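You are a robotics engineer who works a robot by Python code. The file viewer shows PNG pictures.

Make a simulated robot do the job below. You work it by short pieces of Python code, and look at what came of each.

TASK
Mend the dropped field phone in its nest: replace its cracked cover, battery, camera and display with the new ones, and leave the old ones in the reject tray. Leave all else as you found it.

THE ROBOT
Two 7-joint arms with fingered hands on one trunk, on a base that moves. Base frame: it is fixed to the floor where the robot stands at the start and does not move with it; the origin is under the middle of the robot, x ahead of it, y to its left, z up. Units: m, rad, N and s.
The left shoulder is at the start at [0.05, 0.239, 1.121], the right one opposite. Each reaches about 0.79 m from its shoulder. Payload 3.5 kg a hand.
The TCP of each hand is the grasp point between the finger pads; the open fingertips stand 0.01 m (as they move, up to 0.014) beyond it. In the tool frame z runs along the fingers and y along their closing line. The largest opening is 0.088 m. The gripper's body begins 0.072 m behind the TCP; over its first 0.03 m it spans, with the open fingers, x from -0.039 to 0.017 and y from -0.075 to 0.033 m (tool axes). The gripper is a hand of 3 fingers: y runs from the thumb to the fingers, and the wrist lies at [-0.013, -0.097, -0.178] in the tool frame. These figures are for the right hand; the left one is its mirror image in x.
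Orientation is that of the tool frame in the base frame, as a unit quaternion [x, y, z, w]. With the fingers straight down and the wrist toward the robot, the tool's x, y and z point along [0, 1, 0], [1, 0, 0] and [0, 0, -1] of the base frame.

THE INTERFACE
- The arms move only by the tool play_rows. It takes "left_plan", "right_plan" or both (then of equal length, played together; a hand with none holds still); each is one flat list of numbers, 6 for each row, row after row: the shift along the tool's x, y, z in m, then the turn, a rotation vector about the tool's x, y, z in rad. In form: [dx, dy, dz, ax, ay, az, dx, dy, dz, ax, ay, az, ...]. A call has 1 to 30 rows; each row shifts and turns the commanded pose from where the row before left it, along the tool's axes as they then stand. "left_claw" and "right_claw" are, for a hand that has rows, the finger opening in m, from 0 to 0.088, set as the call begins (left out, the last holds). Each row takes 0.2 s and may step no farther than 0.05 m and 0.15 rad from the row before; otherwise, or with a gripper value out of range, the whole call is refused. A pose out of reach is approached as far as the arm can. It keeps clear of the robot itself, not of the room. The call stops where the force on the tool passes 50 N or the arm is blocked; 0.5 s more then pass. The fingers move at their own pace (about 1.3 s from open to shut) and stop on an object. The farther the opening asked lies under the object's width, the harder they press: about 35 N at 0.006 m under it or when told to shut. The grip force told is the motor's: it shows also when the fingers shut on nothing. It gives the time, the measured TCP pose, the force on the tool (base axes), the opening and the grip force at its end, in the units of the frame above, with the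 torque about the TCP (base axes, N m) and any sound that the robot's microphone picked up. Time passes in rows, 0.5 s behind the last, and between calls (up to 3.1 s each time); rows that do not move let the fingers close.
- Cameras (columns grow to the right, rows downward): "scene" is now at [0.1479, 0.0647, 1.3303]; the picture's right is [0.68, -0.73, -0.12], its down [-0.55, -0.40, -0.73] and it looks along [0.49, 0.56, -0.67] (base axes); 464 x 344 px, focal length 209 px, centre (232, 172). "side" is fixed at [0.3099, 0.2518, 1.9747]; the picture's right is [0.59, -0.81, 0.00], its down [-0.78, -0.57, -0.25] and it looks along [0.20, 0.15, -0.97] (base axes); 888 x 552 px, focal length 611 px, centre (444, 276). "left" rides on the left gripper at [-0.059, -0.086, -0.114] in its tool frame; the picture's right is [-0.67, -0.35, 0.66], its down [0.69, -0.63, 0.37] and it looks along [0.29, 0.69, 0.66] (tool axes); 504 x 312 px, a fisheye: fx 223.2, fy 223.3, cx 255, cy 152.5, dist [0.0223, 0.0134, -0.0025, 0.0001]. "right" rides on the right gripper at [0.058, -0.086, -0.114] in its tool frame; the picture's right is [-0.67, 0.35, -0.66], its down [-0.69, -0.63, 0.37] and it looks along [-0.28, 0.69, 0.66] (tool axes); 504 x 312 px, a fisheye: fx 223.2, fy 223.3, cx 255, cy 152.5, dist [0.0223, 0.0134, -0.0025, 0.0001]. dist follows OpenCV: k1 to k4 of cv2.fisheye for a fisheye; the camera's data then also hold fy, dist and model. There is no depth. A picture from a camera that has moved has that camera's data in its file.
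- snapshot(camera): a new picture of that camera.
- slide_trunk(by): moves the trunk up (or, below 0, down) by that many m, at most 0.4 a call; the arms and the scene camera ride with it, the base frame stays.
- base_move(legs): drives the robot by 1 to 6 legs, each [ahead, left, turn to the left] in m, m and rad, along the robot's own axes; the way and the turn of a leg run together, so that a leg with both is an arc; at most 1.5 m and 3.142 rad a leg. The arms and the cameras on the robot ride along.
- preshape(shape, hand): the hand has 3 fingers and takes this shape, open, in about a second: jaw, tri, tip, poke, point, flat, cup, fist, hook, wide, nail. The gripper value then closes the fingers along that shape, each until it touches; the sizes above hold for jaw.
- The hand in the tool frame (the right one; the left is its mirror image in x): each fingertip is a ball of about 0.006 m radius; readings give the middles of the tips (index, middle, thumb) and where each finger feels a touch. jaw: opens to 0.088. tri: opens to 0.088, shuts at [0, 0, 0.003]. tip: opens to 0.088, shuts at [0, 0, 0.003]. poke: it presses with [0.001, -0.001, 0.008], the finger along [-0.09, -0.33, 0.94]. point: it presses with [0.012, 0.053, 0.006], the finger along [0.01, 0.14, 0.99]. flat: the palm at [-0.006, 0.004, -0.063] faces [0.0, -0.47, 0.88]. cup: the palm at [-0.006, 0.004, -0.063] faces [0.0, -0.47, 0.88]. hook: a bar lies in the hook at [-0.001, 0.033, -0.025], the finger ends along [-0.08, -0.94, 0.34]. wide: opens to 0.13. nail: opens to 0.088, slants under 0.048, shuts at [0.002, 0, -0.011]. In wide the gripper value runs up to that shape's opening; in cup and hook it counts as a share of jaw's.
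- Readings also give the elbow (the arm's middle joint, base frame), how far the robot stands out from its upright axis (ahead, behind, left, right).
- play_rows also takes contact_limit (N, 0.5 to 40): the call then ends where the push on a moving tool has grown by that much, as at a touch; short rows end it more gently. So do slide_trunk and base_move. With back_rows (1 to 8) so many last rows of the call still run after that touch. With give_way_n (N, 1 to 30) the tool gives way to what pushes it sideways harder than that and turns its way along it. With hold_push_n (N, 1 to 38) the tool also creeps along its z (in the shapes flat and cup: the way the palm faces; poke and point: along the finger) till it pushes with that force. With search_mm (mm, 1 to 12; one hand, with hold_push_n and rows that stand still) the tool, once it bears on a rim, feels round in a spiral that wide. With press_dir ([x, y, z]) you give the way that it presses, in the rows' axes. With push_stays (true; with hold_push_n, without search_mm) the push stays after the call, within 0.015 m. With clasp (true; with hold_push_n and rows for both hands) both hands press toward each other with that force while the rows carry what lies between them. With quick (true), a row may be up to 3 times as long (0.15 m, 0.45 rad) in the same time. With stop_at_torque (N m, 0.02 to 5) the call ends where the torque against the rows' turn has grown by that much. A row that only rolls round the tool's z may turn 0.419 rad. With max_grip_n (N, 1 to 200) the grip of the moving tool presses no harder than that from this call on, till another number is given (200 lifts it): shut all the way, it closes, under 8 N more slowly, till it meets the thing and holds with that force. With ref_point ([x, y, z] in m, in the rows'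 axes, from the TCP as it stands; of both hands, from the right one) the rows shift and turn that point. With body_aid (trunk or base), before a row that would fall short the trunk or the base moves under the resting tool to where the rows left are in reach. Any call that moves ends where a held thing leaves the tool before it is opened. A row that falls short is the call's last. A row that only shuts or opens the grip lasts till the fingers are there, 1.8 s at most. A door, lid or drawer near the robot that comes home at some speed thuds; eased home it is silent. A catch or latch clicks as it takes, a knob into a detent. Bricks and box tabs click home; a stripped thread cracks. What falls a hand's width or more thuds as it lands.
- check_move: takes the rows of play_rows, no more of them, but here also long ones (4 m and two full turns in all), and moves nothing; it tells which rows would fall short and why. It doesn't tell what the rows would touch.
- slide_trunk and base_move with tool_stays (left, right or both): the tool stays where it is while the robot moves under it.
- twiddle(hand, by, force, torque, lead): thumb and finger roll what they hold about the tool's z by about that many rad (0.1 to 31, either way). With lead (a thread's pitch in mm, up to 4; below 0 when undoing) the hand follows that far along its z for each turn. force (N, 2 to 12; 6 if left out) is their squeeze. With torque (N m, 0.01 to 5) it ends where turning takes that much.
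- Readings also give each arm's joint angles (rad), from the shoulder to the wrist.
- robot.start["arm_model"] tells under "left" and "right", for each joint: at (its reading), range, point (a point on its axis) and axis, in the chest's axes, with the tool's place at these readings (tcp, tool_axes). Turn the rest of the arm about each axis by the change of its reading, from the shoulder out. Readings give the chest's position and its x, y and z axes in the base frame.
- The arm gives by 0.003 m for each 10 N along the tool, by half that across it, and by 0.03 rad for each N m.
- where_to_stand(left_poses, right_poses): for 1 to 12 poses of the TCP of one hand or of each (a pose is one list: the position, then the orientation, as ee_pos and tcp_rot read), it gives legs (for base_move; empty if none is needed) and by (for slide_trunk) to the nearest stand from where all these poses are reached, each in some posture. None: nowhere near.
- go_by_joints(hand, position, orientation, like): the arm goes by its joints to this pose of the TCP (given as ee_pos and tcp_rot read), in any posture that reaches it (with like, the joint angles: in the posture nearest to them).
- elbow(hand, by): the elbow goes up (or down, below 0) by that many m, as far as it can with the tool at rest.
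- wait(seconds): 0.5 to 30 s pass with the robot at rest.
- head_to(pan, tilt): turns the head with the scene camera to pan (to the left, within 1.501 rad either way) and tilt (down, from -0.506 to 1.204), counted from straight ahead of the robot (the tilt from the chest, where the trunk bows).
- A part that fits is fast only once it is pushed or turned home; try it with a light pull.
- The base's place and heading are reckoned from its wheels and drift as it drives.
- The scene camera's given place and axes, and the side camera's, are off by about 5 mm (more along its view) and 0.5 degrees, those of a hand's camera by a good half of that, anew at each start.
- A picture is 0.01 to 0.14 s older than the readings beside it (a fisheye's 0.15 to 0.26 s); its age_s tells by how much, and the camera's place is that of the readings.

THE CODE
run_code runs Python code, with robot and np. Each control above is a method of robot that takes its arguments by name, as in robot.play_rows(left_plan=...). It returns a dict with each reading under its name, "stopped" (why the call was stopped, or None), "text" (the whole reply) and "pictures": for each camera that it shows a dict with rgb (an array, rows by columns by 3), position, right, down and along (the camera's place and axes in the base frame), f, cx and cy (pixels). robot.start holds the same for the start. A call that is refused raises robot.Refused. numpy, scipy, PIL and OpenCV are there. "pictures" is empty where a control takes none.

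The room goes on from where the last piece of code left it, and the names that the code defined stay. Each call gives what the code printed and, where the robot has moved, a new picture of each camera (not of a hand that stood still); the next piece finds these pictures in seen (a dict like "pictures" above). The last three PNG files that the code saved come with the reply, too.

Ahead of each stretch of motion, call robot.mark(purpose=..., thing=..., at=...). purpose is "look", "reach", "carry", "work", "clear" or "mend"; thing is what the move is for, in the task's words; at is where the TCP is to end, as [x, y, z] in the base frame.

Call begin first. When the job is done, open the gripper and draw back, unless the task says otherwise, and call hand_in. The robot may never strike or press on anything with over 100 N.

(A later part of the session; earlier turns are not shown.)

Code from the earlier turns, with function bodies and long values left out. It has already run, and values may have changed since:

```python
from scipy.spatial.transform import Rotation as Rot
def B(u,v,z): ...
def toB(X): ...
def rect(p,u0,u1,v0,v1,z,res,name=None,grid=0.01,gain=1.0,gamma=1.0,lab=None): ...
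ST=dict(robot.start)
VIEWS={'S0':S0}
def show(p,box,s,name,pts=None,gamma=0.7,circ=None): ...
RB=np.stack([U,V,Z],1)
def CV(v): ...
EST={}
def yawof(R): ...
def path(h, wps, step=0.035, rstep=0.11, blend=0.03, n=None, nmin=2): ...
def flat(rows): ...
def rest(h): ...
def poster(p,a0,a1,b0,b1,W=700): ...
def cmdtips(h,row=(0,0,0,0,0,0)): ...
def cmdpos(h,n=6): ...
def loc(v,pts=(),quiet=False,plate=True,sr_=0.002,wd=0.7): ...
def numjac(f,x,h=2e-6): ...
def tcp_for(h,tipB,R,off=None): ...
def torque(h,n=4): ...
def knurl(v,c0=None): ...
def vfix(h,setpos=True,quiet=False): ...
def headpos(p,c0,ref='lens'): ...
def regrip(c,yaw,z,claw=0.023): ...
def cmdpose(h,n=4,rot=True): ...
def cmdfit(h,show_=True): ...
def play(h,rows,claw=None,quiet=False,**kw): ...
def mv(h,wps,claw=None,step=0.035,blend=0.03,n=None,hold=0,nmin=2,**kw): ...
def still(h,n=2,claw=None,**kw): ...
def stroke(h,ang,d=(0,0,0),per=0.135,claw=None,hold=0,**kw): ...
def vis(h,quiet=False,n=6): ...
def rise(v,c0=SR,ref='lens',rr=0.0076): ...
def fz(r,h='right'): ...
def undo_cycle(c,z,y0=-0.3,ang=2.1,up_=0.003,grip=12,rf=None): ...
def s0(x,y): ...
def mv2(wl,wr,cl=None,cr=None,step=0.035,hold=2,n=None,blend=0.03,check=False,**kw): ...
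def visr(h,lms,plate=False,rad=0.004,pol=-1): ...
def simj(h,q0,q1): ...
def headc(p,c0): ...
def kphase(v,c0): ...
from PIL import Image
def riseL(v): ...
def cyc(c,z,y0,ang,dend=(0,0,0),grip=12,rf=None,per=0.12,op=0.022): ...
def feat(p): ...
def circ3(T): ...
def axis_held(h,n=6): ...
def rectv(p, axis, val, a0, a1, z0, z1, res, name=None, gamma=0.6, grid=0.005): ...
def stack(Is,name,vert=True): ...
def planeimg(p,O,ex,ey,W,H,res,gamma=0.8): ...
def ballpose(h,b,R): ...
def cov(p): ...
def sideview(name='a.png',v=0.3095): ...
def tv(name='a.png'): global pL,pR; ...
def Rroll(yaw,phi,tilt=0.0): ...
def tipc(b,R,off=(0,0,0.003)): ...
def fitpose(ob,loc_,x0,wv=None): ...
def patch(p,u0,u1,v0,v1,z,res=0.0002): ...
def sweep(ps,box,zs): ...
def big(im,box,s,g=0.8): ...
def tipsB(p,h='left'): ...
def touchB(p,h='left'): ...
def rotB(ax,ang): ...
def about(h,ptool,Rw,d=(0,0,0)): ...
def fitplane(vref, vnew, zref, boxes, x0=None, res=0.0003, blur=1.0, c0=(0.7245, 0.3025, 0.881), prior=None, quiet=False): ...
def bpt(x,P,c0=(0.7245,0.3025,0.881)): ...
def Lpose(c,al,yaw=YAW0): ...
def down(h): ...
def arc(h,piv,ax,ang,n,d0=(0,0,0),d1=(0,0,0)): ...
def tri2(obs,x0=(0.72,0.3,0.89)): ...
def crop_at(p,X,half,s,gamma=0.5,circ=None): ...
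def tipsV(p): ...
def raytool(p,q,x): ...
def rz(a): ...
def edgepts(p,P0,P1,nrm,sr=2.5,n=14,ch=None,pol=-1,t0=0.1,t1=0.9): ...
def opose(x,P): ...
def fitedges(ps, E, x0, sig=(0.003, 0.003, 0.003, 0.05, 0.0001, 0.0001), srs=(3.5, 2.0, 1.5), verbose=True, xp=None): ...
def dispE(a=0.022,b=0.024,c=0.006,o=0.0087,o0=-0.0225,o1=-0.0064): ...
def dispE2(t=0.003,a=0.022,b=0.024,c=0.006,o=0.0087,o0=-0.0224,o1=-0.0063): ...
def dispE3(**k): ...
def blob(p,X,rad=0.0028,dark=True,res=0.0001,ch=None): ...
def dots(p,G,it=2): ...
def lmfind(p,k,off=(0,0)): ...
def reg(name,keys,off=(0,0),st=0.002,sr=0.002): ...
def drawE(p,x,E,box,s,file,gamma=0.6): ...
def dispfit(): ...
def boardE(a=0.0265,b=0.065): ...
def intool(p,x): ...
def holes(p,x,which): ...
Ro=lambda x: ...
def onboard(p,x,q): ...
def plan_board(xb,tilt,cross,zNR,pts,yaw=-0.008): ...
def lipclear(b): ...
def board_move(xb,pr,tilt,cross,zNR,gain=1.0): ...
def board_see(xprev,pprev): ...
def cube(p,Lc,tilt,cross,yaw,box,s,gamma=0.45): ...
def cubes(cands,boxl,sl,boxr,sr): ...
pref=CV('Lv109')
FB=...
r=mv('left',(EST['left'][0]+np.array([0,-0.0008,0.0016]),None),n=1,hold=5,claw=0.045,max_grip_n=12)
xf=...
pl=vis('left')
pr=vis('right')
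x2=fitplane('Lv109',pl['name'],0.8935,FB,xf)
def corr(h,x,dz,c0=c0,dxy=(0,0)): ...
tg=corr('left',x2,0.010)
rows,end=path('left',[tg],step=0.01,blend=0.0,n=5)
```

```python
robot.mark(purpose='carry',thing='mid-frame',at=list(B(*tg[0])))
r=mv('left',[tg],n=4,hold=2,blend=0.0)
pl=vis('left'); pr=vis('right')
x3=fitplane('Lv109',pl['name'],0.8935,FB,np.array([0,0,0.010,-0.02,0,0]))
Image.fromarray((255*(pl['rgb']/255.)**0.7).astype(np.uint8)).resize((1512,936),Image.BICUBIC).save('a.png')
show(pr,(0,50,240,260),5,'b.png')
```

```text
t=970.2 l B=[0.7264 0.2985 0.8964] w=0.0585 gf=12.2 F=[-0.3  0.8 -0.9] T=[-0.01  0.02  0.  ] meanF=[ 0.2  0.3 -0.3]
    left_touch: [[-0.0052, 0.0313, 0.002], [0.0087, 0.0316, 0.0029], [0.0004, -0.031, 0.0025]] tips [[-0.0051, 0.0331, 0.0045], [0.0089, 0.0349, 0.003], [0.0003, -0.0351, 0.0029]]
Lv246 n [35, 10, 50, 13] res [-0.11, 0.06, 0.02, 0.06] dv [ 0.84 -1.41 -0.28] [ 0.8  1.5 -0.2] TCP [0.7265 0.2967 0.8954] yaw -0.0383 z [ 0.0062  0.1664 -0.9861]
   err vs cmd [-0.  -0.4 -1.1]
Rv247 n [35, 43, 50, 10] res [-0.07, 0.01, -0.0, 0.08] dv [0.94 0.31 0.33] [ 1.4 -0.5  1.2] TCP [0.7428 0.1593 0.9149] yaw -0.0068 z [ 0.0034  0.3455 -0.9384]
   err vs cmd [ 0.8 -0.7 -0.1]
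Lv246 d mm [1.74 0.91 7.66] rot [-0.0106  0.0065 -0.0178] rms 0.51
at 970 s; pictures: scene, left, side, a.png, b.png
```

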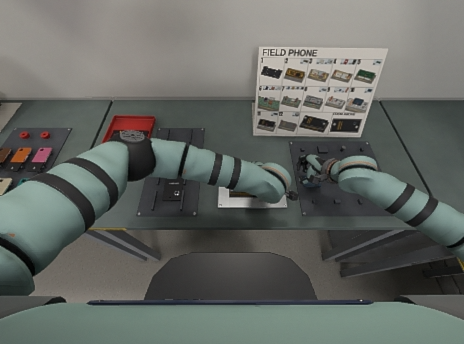

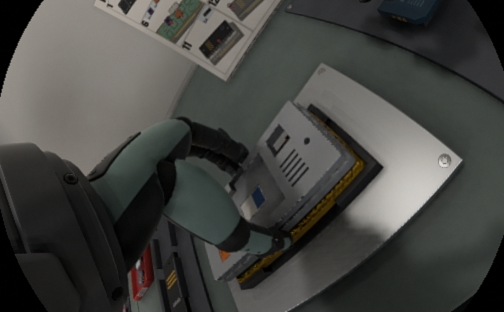

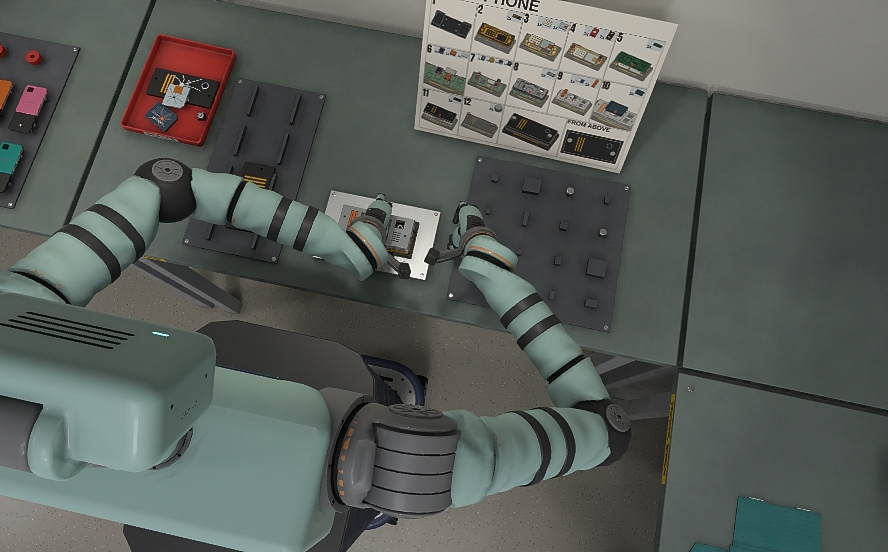

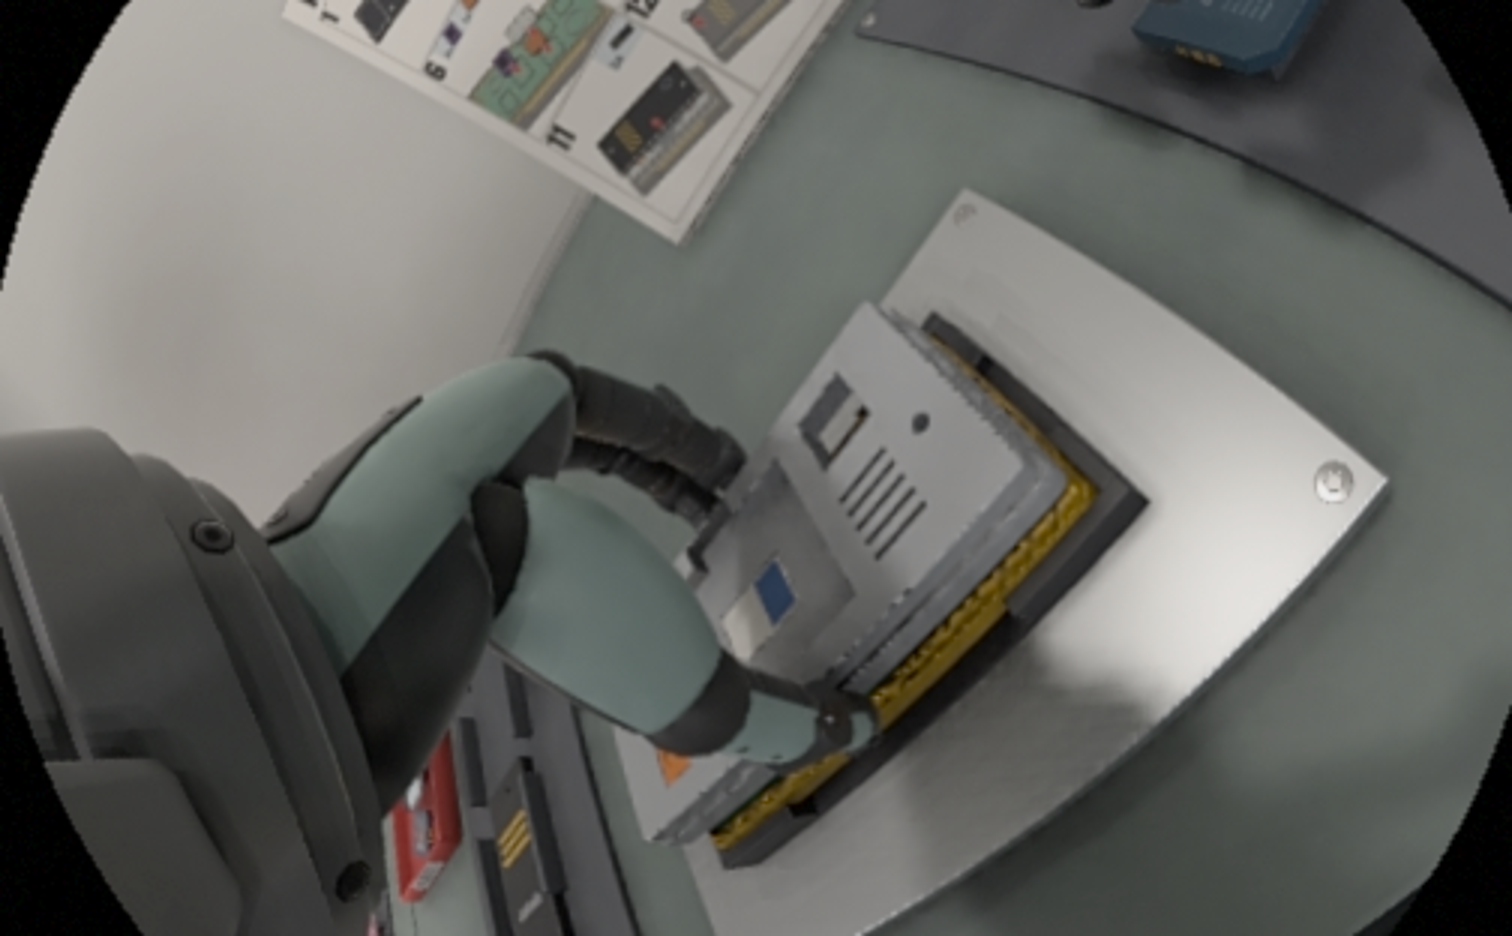

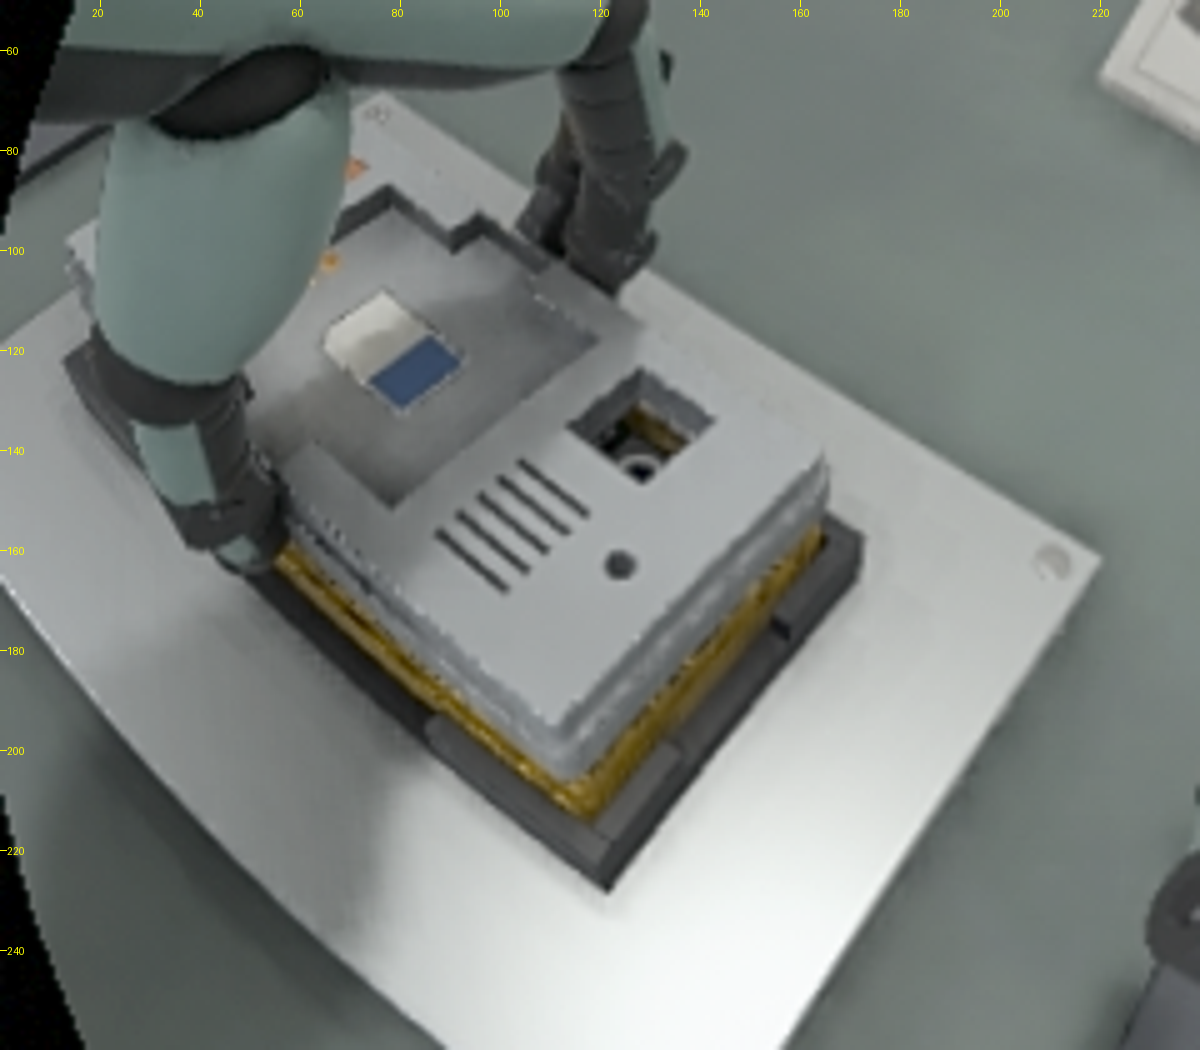

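```python
xa=fitplane('Lv109',[pl['name'],pr['name']],0.8935,FB,x3)
xb=fitplane('Lv109',[pr['name']],0.8935,FB,x3)
xc=fitplane('Lv109',['Lv244','Rv245'],0.8935,FB,x2)
pref=CV('Lv109')
ims=[rect(pref,0.685,0.765,0.225,0.345,0.8935,0.00025,gamma=0.7),
     rect(pl,0.685,0.765,0.225,0.345,0.8935+xa[2],0.00025,gamma=0.7),
     rect(pr,0.685,0.765,0.225,0.345,0.8935+xa[2],0.00025,gamma=0.7)]
W=Image.new('RGB',(ims[0].width*3,ims[0].height))
for i,im in enumerate(ims): W.paste(im,(i*ims[0].width,0))
W.save('a.png')
print([k for k in VIEWS if k[0]=='R'][:80])
```

```text
['Lv246', 'Rv247'] d mm [0.43 0.22 8.48] rot [-0.0216  0.0205 -0.019 ] rms 0.53
['Rv247'] d mm [1.28 1.59 6.6 ] rot [-0.0134  0.0065 -0.0133] rms 0.54
['Lv244', 'Rv245'] d mm [-4.26  1.08 13.8 ] rot [-0.1658  0.0156  0.0278] rms 0.35
['R0', 'R1', 'R2', 'R3', 'R4', 'R5', 'R6', 'R7', 'R8', 'R9', 'Ra', 'Rb', 'Rc', 'Rd', 'Re', 'Rf', 'Rg', 'Rh', 'Ri', 'Rj', 'Rk', 'Rl', 'Rm', 'Rn', 'Ro', 'Rp', 'Rq', 'Rr', 'Rs', 'Rt', 'Ru', 'Rv1', 'Rv2', 'Rv3', 'Rv4', 'Rv5', 'Rv6', 'Rv7', 'Rv8', 'Rv9', 'Rv10', 'Rv11', 'Rv12', 'Rv13', 'Rv14', 'Rv15', 'Rv16', 'Rv17', 'Rv18', 'Rv19', 'Rv20', 'Rv21', 'Rv22', 'Rv23', 'Rv24', 'Rv25', 'Rv26', 'Rv27', 'Rv28', 'Rv29', 'Rv30', 'Rv31', 'Rv32', 'Rv33', 'Rv34', 'Rv35', 'Rv36', 'Rv37', 'Rv38', 'Rv39', 'Rv40', 'Rw', 'Rv45', 'Rv47', 'Rv50', 'Rv54', 'Rv56', 'Rv58', 'Rv60', 'Rv61']
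at 970 s; pictures: a.png
```

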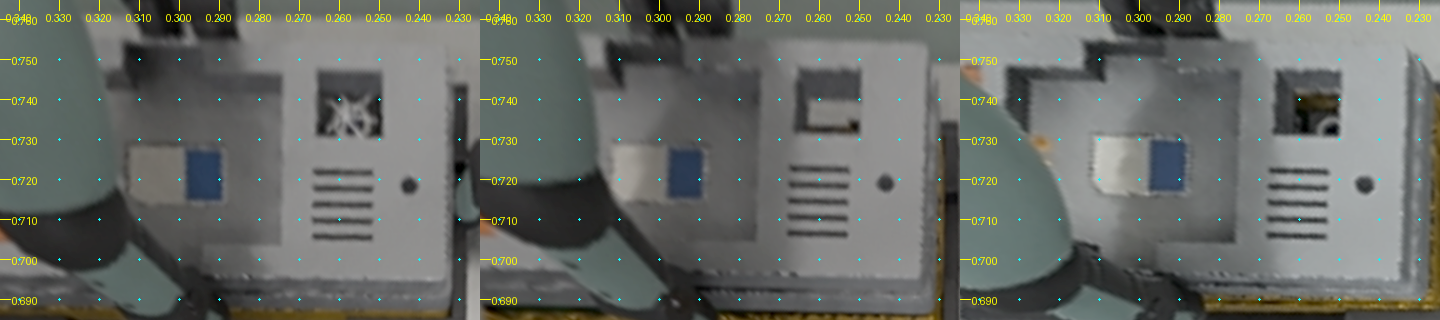

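```python
xm=np.array([0.0012,0.0006,0.008,-0.015,0.008,-0.017])
tg=corr('left',xm,0.004)
robot.mark(purpose='carry',thing='mid-frame',at=list(B(*tg[0])))
r=mv('left',[tg],n=2,hold=2,blend=0.0)
pl=vis('left'); pr=vis('right')
x0=np.array([0,0,0.004,0,0,0])
x3=fitplane('Lv109',pl['name'],0.8935,FB,x0)
xa=fitplane('Lv109',[pl['name'],pr['name']],0.8935,FB,x3)
xb=fitplane('Lv109',[pr['name']],0.8935,FB,x3)
show(pl,(190,80,400,300),5,'a.png')
show(pr,(0,50,240,260),5,'b.png')
```

```text
t=971.1 l B=[0.726  0.297  0.8913] w=0.0585 gf=12.4 F=[ 0.2 -0.3 -0.4] T=[0.   0.01 0.  ] meanF=[-0.2  0.  -0.6]
    left_touch: [[-0.0049, 0.0308, 0.003], [0.0091, 0.0313, 0.0029], [-0.0001, -0.0304, 0.0024]] tips [[-0.0051, 0.0331, 0.0045], [0.0089, 0.0349, 0.003], [0.0003, -0.0351, 0.0029]]
Lv248 n [34, 11, 50, 13] res [-0.12, 0.05, 0.05, 0.07] dv [ 0.47 -0.62  0.29] [1.3 1.5 0.2] TCP [0.726  0.296  0.8915] yaw -0.0236 z [ 0.0128  0.1766 -0.9842]
   err vs cmd [ 0.7 -0.4 -1. ]
Rv249 n [35, 43, 50, 13] res [-0.02, -0.04, -0.01, 0.02] dv [ 0.88 -0.17  0.3 ] [ 0.7 -0.7  1.1] TCP [0.7427 0.1589 0.9148] yaw -0.0069 z [ 0.0034  0.3445 -0.9388]
   err vs cmd [ 0.7 -1.1 -0.2]
Lv248 d mm [1.06 0.3  3.79] rot [-0.0041  0.0002 -0.0023] rms 0.51
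['Lv248', 'Rv249'] d mm [ 0.28 -0.15  4.19] rot [-0.0127  0.0103 -0.0043] rms 0.52
['Rv249'] d mm [0.95 0.89 2.7 ] rot [-0.0069  0.0035 -0.0017] rms 0.53
at 971 s; pictures: scene, left, side, a.png, b.png
```

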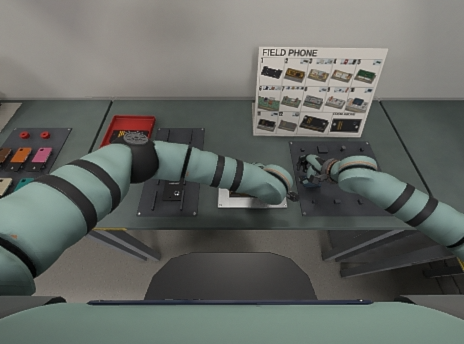

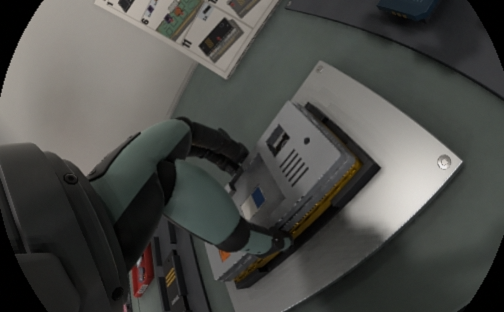

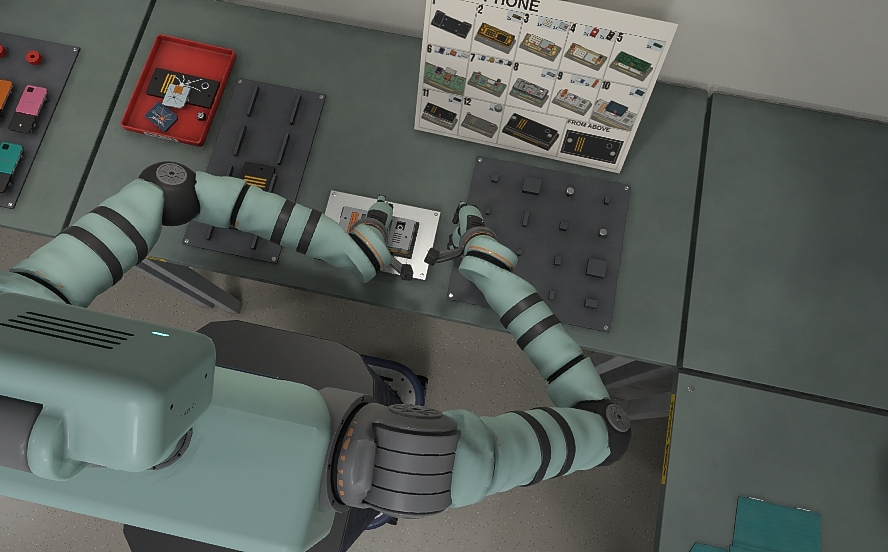

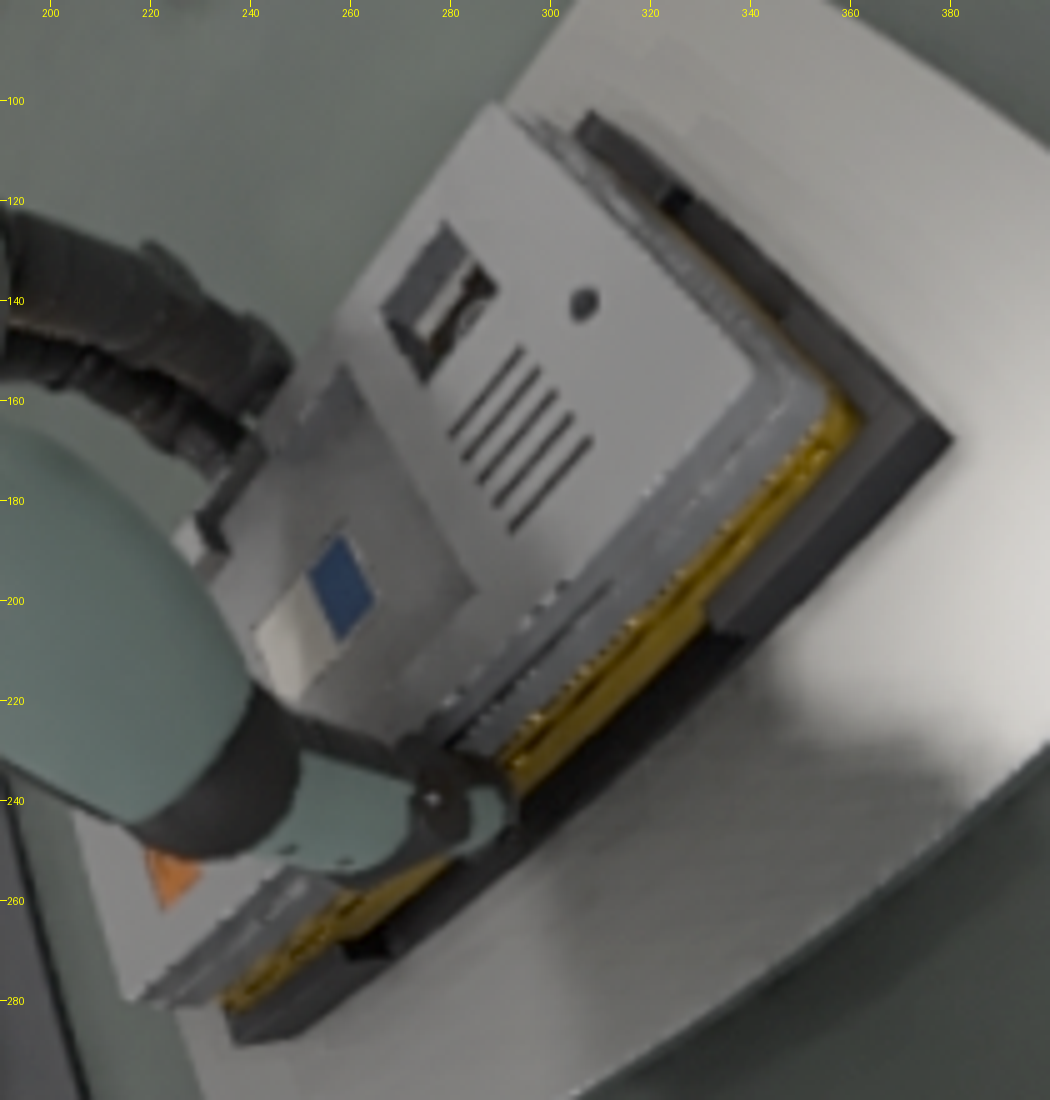

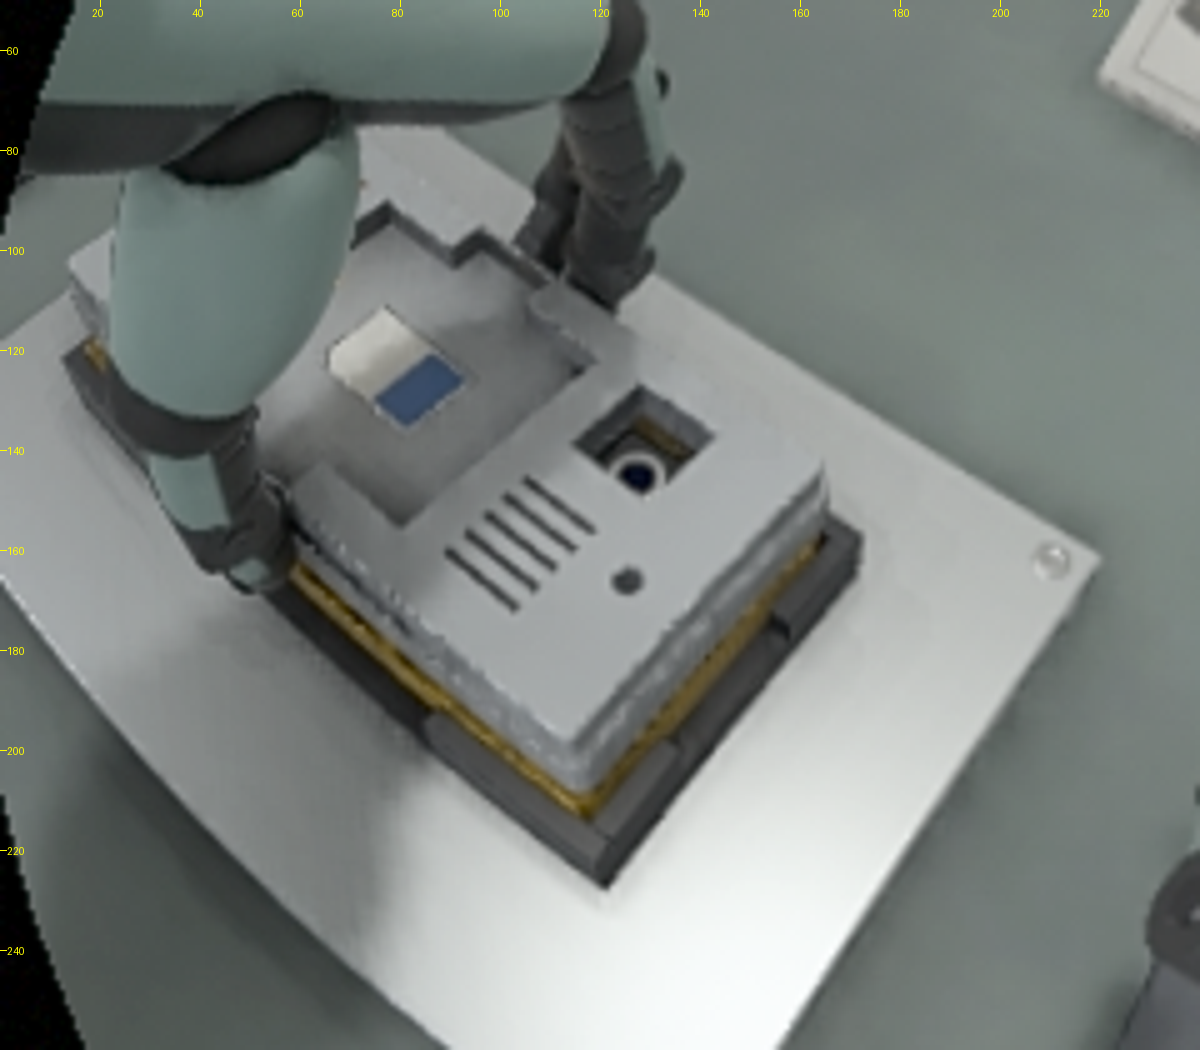

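```python
p,R=EST['left']
tg=(p+np.array([-0.0007,-0.0002,-0.0025]),R)
robot.mark(purpose='work',thing='mid-frame',at=list(B(*(tg[0]+[0,0,-0.002]))))
r=mv('left',[tg],n=2,blend=0.0,max_grip_n=18)
r=still('left',8,hold_push_n=8,press_dir=down('left'))
pl=vis('left'); pr=vis('right')
x0=np.array([0,0,0.001,0,0,0])
x3=fitplane('Lv109',pl['name'],0.8935,FB,x0)
xa=fitplane('Lv109',[pl['name'],pr['name']],0.8935,FB,x3)
show(pl,(190,80,400,300),5,'a.png')
show(pr,(0,50,240,260),5,'b.png')
```

```text
t=971.8 l B=[0.7241 0.2961 0.8894] w=0.0554 gf=18.4 F=[-0.  -0.3 -0.2] T=[-0.01 -0.02  0.01]
    left_touch: [[-0.0052, 0.0311, 0.0031], [0.009, 0.0303, 0.0031], [0.0004, -0.0307, 0.0021]] tips [[-0.0051, 0.0331, 0.0045], [0.0089, 0.0349, 0.003], [0.0003, -0.0336, 0.004]]
t=973.6 l B=[0.7252 0.2958 0.8856] w=0.0549 gf=17.6 F=[-0.1  1.3  6.8] T=[ 0.03 -0.1  -0.01] meanF=[0.1 0.6 5.3]
    left_touch: [[-0.0048, 0.031, 0.0029], [0.0087, 0.0312, 0.003], [0.0, -0.0316, 0.0017]] tips [[-0.0034, 0.0354, 0.0039], [0.0089, 0.0349, 0.003], [0.0003, -0.0338, 0.0021]]
  > heard: snap
 cmd left [0.7244 0.2964 0.883 ] yaw -0.0214 z [ 0.0153  0.1765 -0.9842] rms 0.24
Lv250 n [34, 23, 50, 12] res [-0.1, 0.01, 0.02, -0.05] dv [ 0.94  0.38 -0.36] [0.9 0.7 0.1] TCP [0.7255 0.296  0.8856] yaw -0.0251 z [ 0.016   0.177  -0.9841]
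   err vs cmd [ 1.1 -0.4  2.6]
Rv251 n [36, 39, 50, 25] res [-0.03, -0.05, -0.02, -0.05] dv [ 0.68 -0.02  0.46] [ 0.6 -0.7  1.3] TCP [0.7423 0.1593 0.9151] yaw -0.0066 z [ 0.0036  0.3444 -0.9388]
   err vs cmd [ 0.3 -0.7  0.1]
Lv250 d mm [ 0.9   0.33 -0.86] rot [-0.0042  0.0077 -0.0108] rms 0.51
['Lv250', 'Rv251'] d mm [-0.24 -0.21 -0.22] rot [-0.0108  0.0166 -0.0071] rms 0.53
at 974 s; pictures: scene, left, side, a.png, b.png
```

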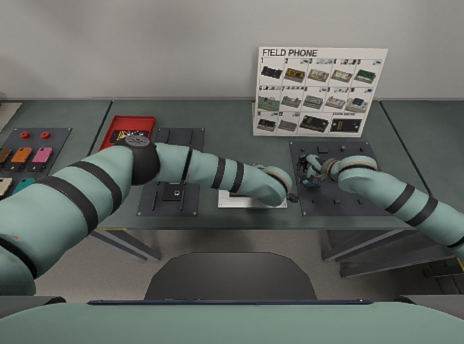

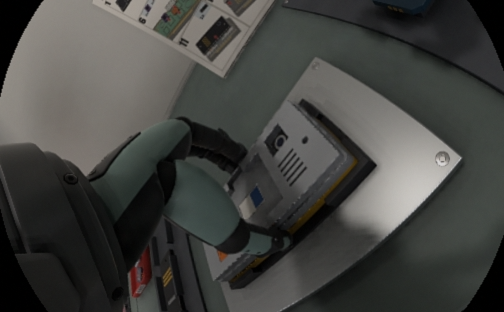

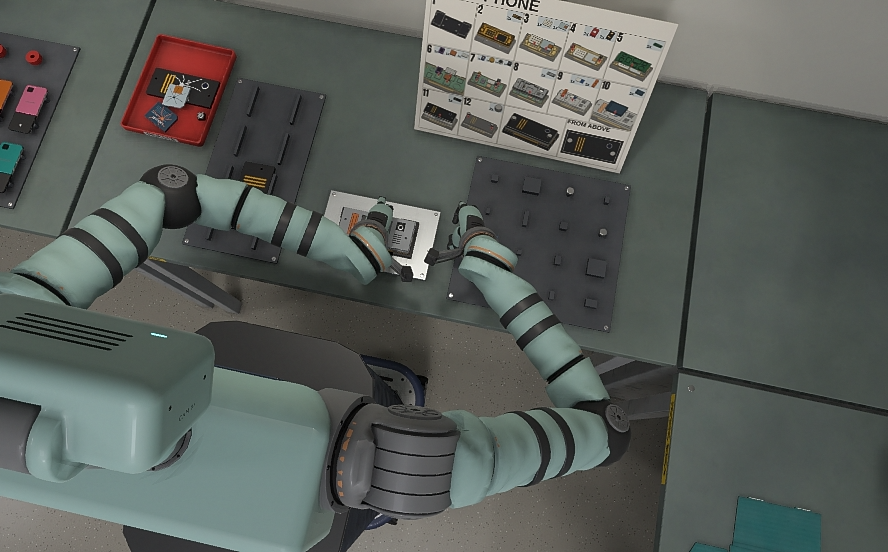

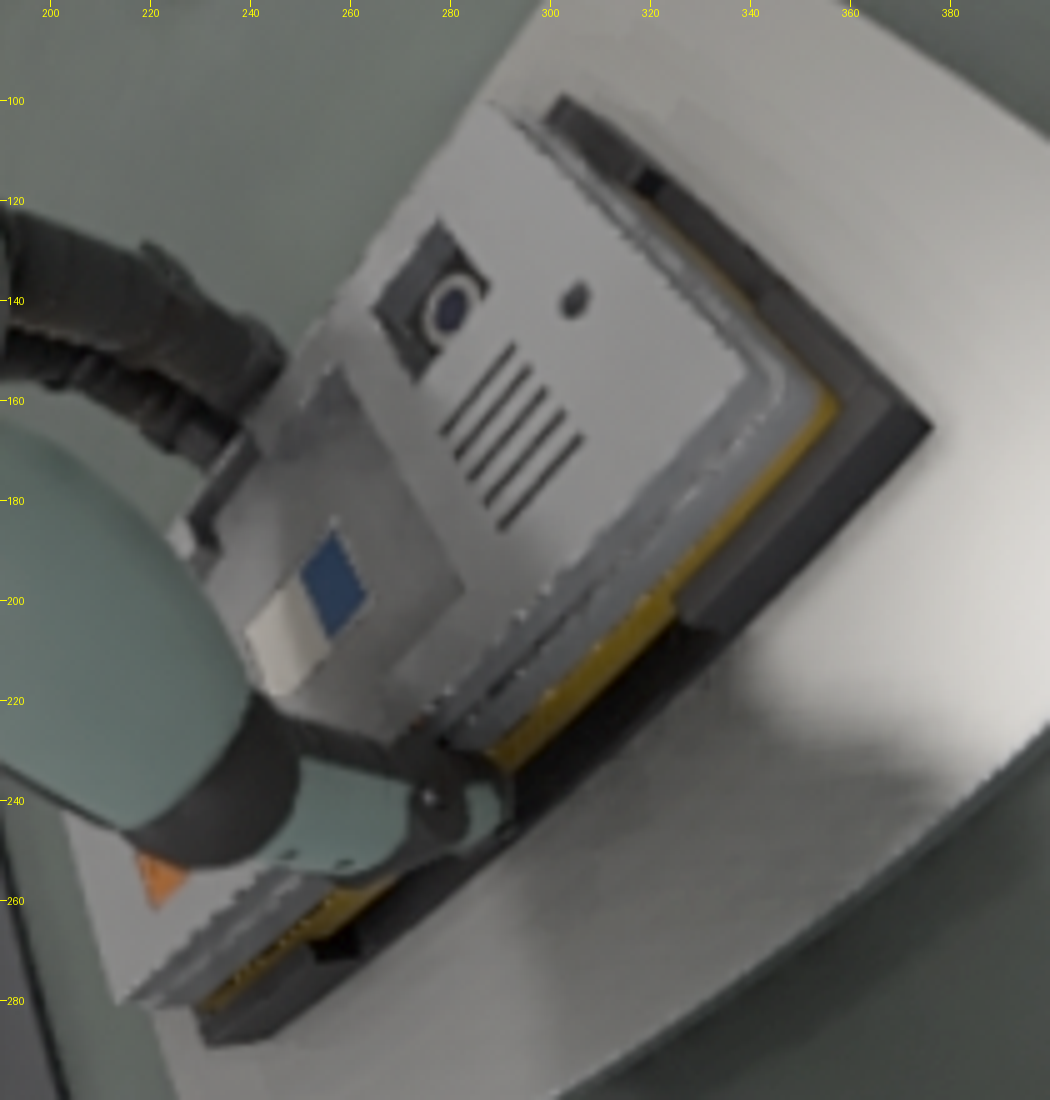

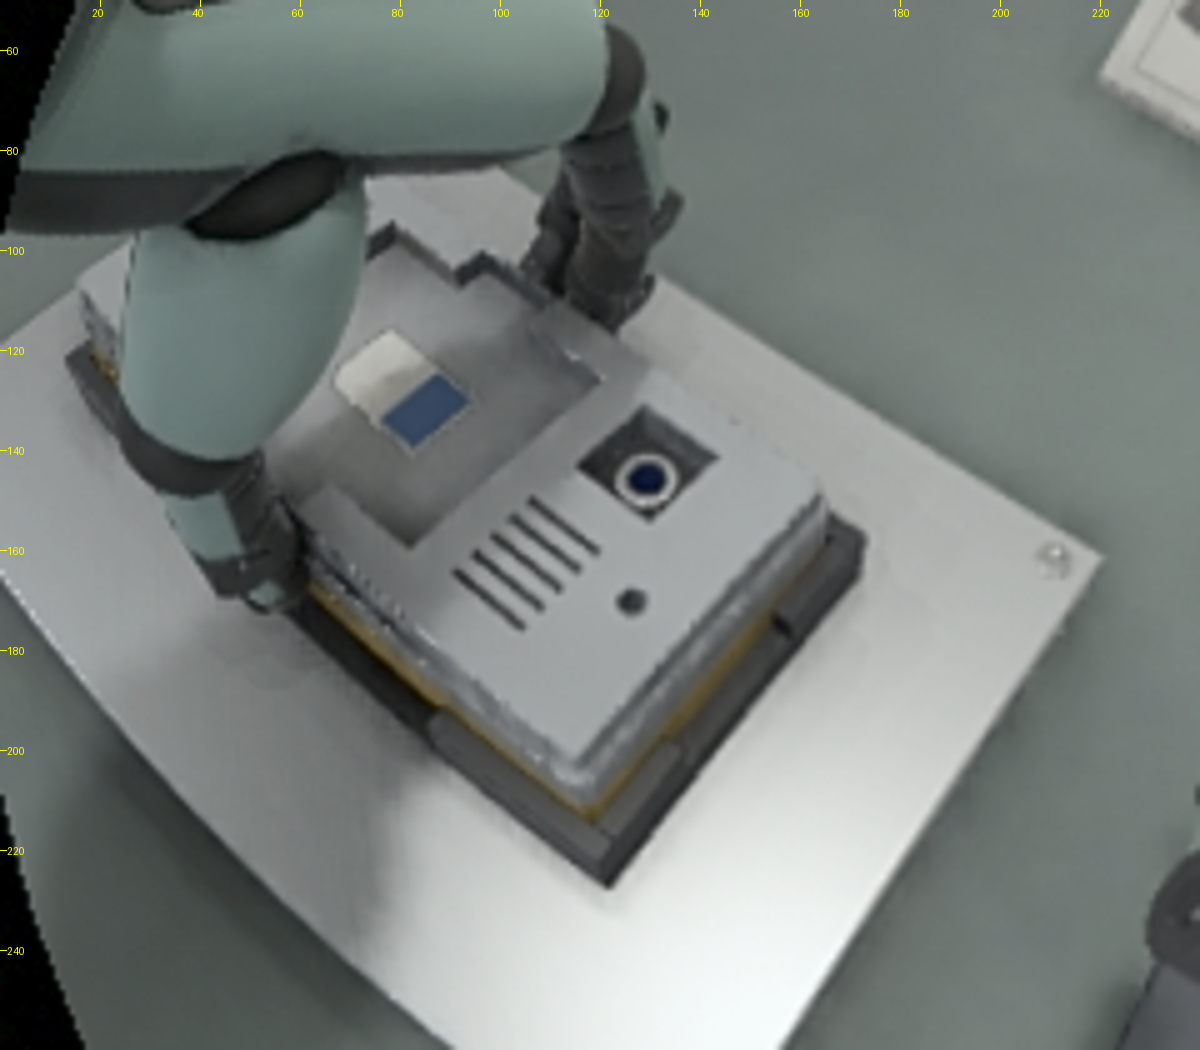

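```python
p,R=EST['left']
tg=(np.array([p[0]+0.0003,p[1],0.8892]),R)
robot.mark(purpose='work',thing='mid-frame',at=list(B(*tg[0])))
r=mv('left',[tg],n=3,hold=3,blend=0.0)
pl=vis('left'); pr2=vis('right')
x3=fitplane('Lv109',pl['name'],0.8935,FB,x0)
show(pl,(190,80,400,300),5,'a.png')
show(pr2,(0,50,240,260),5,'b.png')
```

```text
t=974.9 l B=[0.725  0.2972 0.8877] w=0.0551 gf=18.1 F=[-0.8  0.5 -1.7] T=[ 0.01 -0.03 -0.05] meanF=[ 0.1  0.7 -1.4]
    left_touch: [[-0.0043, 0.0316, 0.0032], [0.0089, 0.0305, 0.0031], [0.0004, -0.0311, 0.002]] tips [[-0.0034, 0.0354, 0.0039], [0.0091, 0.0344, 0.0025], [-0.0001, -0.0335, 0.0037]]
Lv252 n [34, 23, 50, 11] res [-0.07, -0.02, -0.0, -0.03] dv [ 0.63 -0.53 -0.37] [0.5 0.9 0.7] TCP [0.7257 0.2963 0.8879] yaw -0.0262 z [ 0.0141  0.177  -0.9842]
   err vs cmd [ 1.  -0.2 -1.3]
Rv253 n [35, 39, 50, 11] res [-0.02, -0.03, 0.0, 0.08] dv [ 0.87 -0.13  0.32] [ 0.9 -0.4  0.9] TCP [0.7427 0.159  0.9149] yaw -0.0070 z [ 0.0033  0.3446 -0.9387]
   err vs cmd [ 0.7 -1.  -0.1]
Lv252 d mm [0.59 0.26 0.57] rot [ 0.017   0.0098 -0.0013] rms 0.48
at 975 s; pictures: scene, side, a.png, b.png
```

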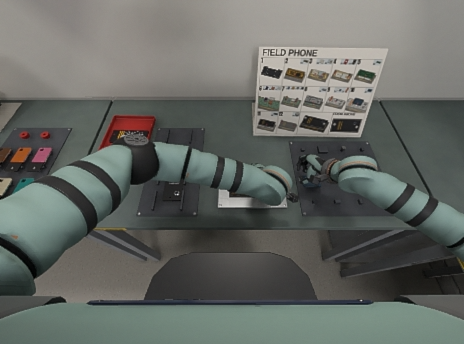

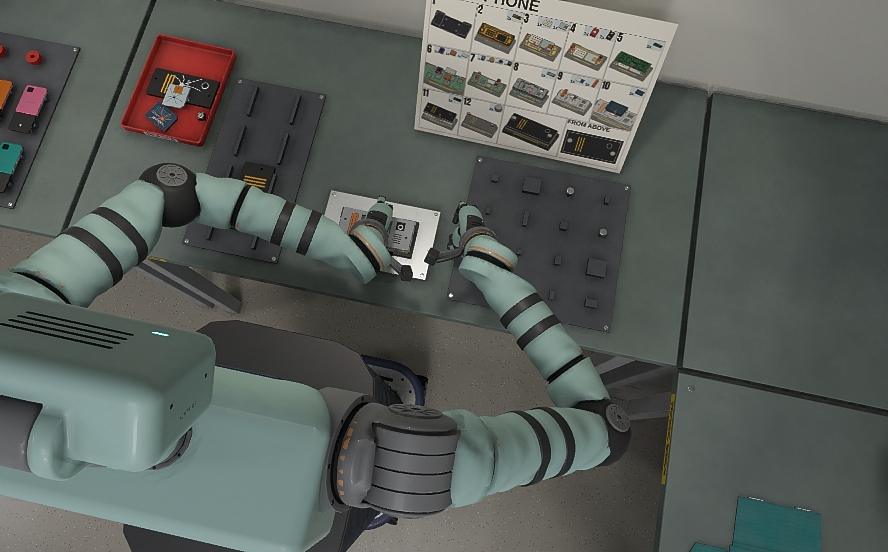

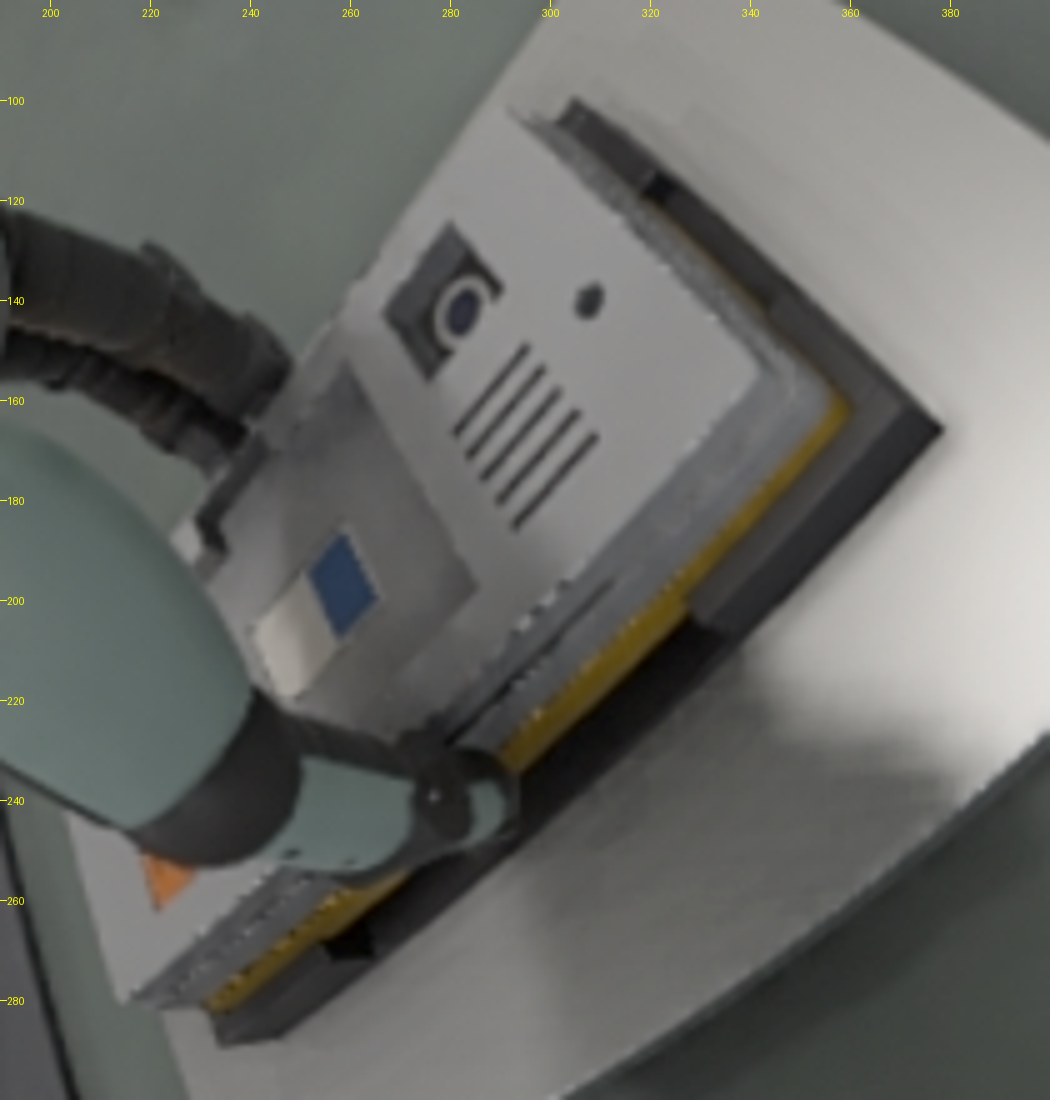

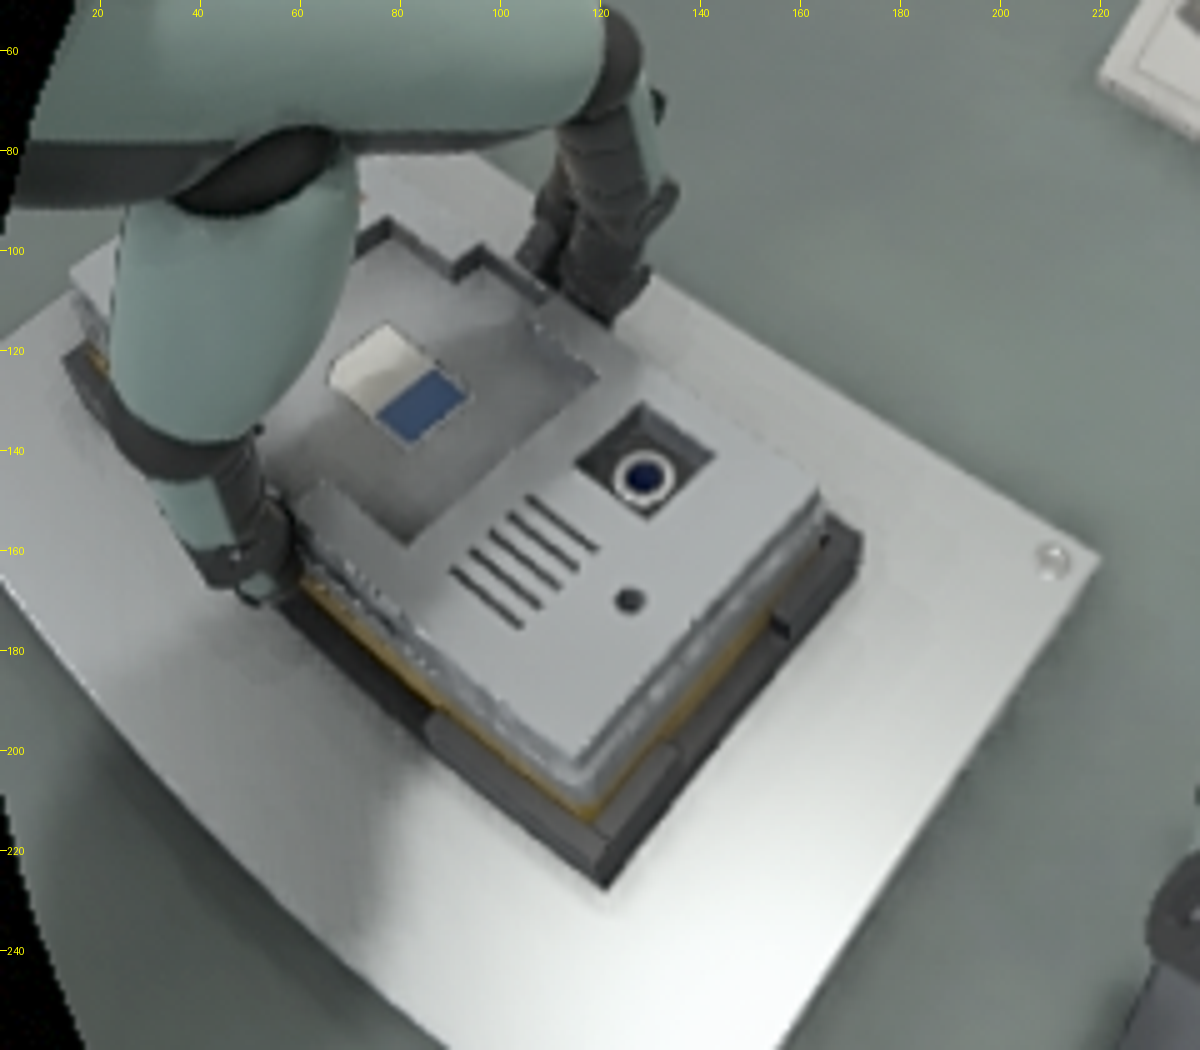

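```python
p,R=EST['left']
robot.mark(purpose='clear',thing='mid-frame',at=list(B(0.726,0.42,0.94)))
r=mv('left',[(p+np.array([0,0,-0.0032]),R)],n=2,blend=0.0)
r=still('left',3,claw=0.076)
cmdfit('left')
p,R=EST['left']
print(p)
for v in ['Lv63','Lv65','Lv67','Lv69','Lv71','Lv73','Lv75','Lv77','Lv79']:
    if v in VIEWS:
        q=CV(v); print(v, toB(q['tp']), 'yaw %.3f'%yawof(q['tR']) if 'tR' in q else list(q.keys()))
```

```text
t=975.7 l B=[0.7251 0.2977 0.8866] w=0.0550 gf=17.6 F=[-0.5  0.4  2.1] T=[-0.01 -0.09 -0.02]
    left_touch: [[-0.0041, 0.0309, 0.0036], [0.0097, 0.0318, 0.003], [-0.0002, -0.0315, 0.0024]] tips [[-0.0034, 0.0354, 0.0039], [0.0091, 0.0344, 0.0025], [-0.0001, -0.0335, 0.0037]]
t=977.3 l B=[0.7249 0.2968 0.8856] w=0.0764 gf=0.1 F=[-0.9  0.9 -0.9] T=[-0.01 -0.03  0.04] meanF=[0.1 0.1 0.5]
 cmd left [0.7244 0.2966 0.8859] yaw -0.0214 z [ 0.0151  0.1766 -0.9842] rms 0.24
[0.7244 0.2966 0.8859]
Lv63 [0.7259 0.3111 0.911 ] yaw -0.010
Lv65 [0.7254 0.3084 0.8949] yaw -0.011
Lv67 [0.7249 0.3095 0.8895] yaw -0.012
Lv69 [0.7249 0.3095 0.8894] yaw -0.010
Lv71 [0.7248 0.3092 0.8893] yaw -0.011
Lv73 [0.7244 0.3096 0.8924] yaw -0.012
Lv75 [0.7247 0.3091 0.8895] yaw -0.011
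Lv77 [0.7245 0.3096 0.8895] yaw -0.010
Lv79 [0.7242 0.3094 0.8897] yaw -0.010
at 977 s; pictures: scene, left, side
```

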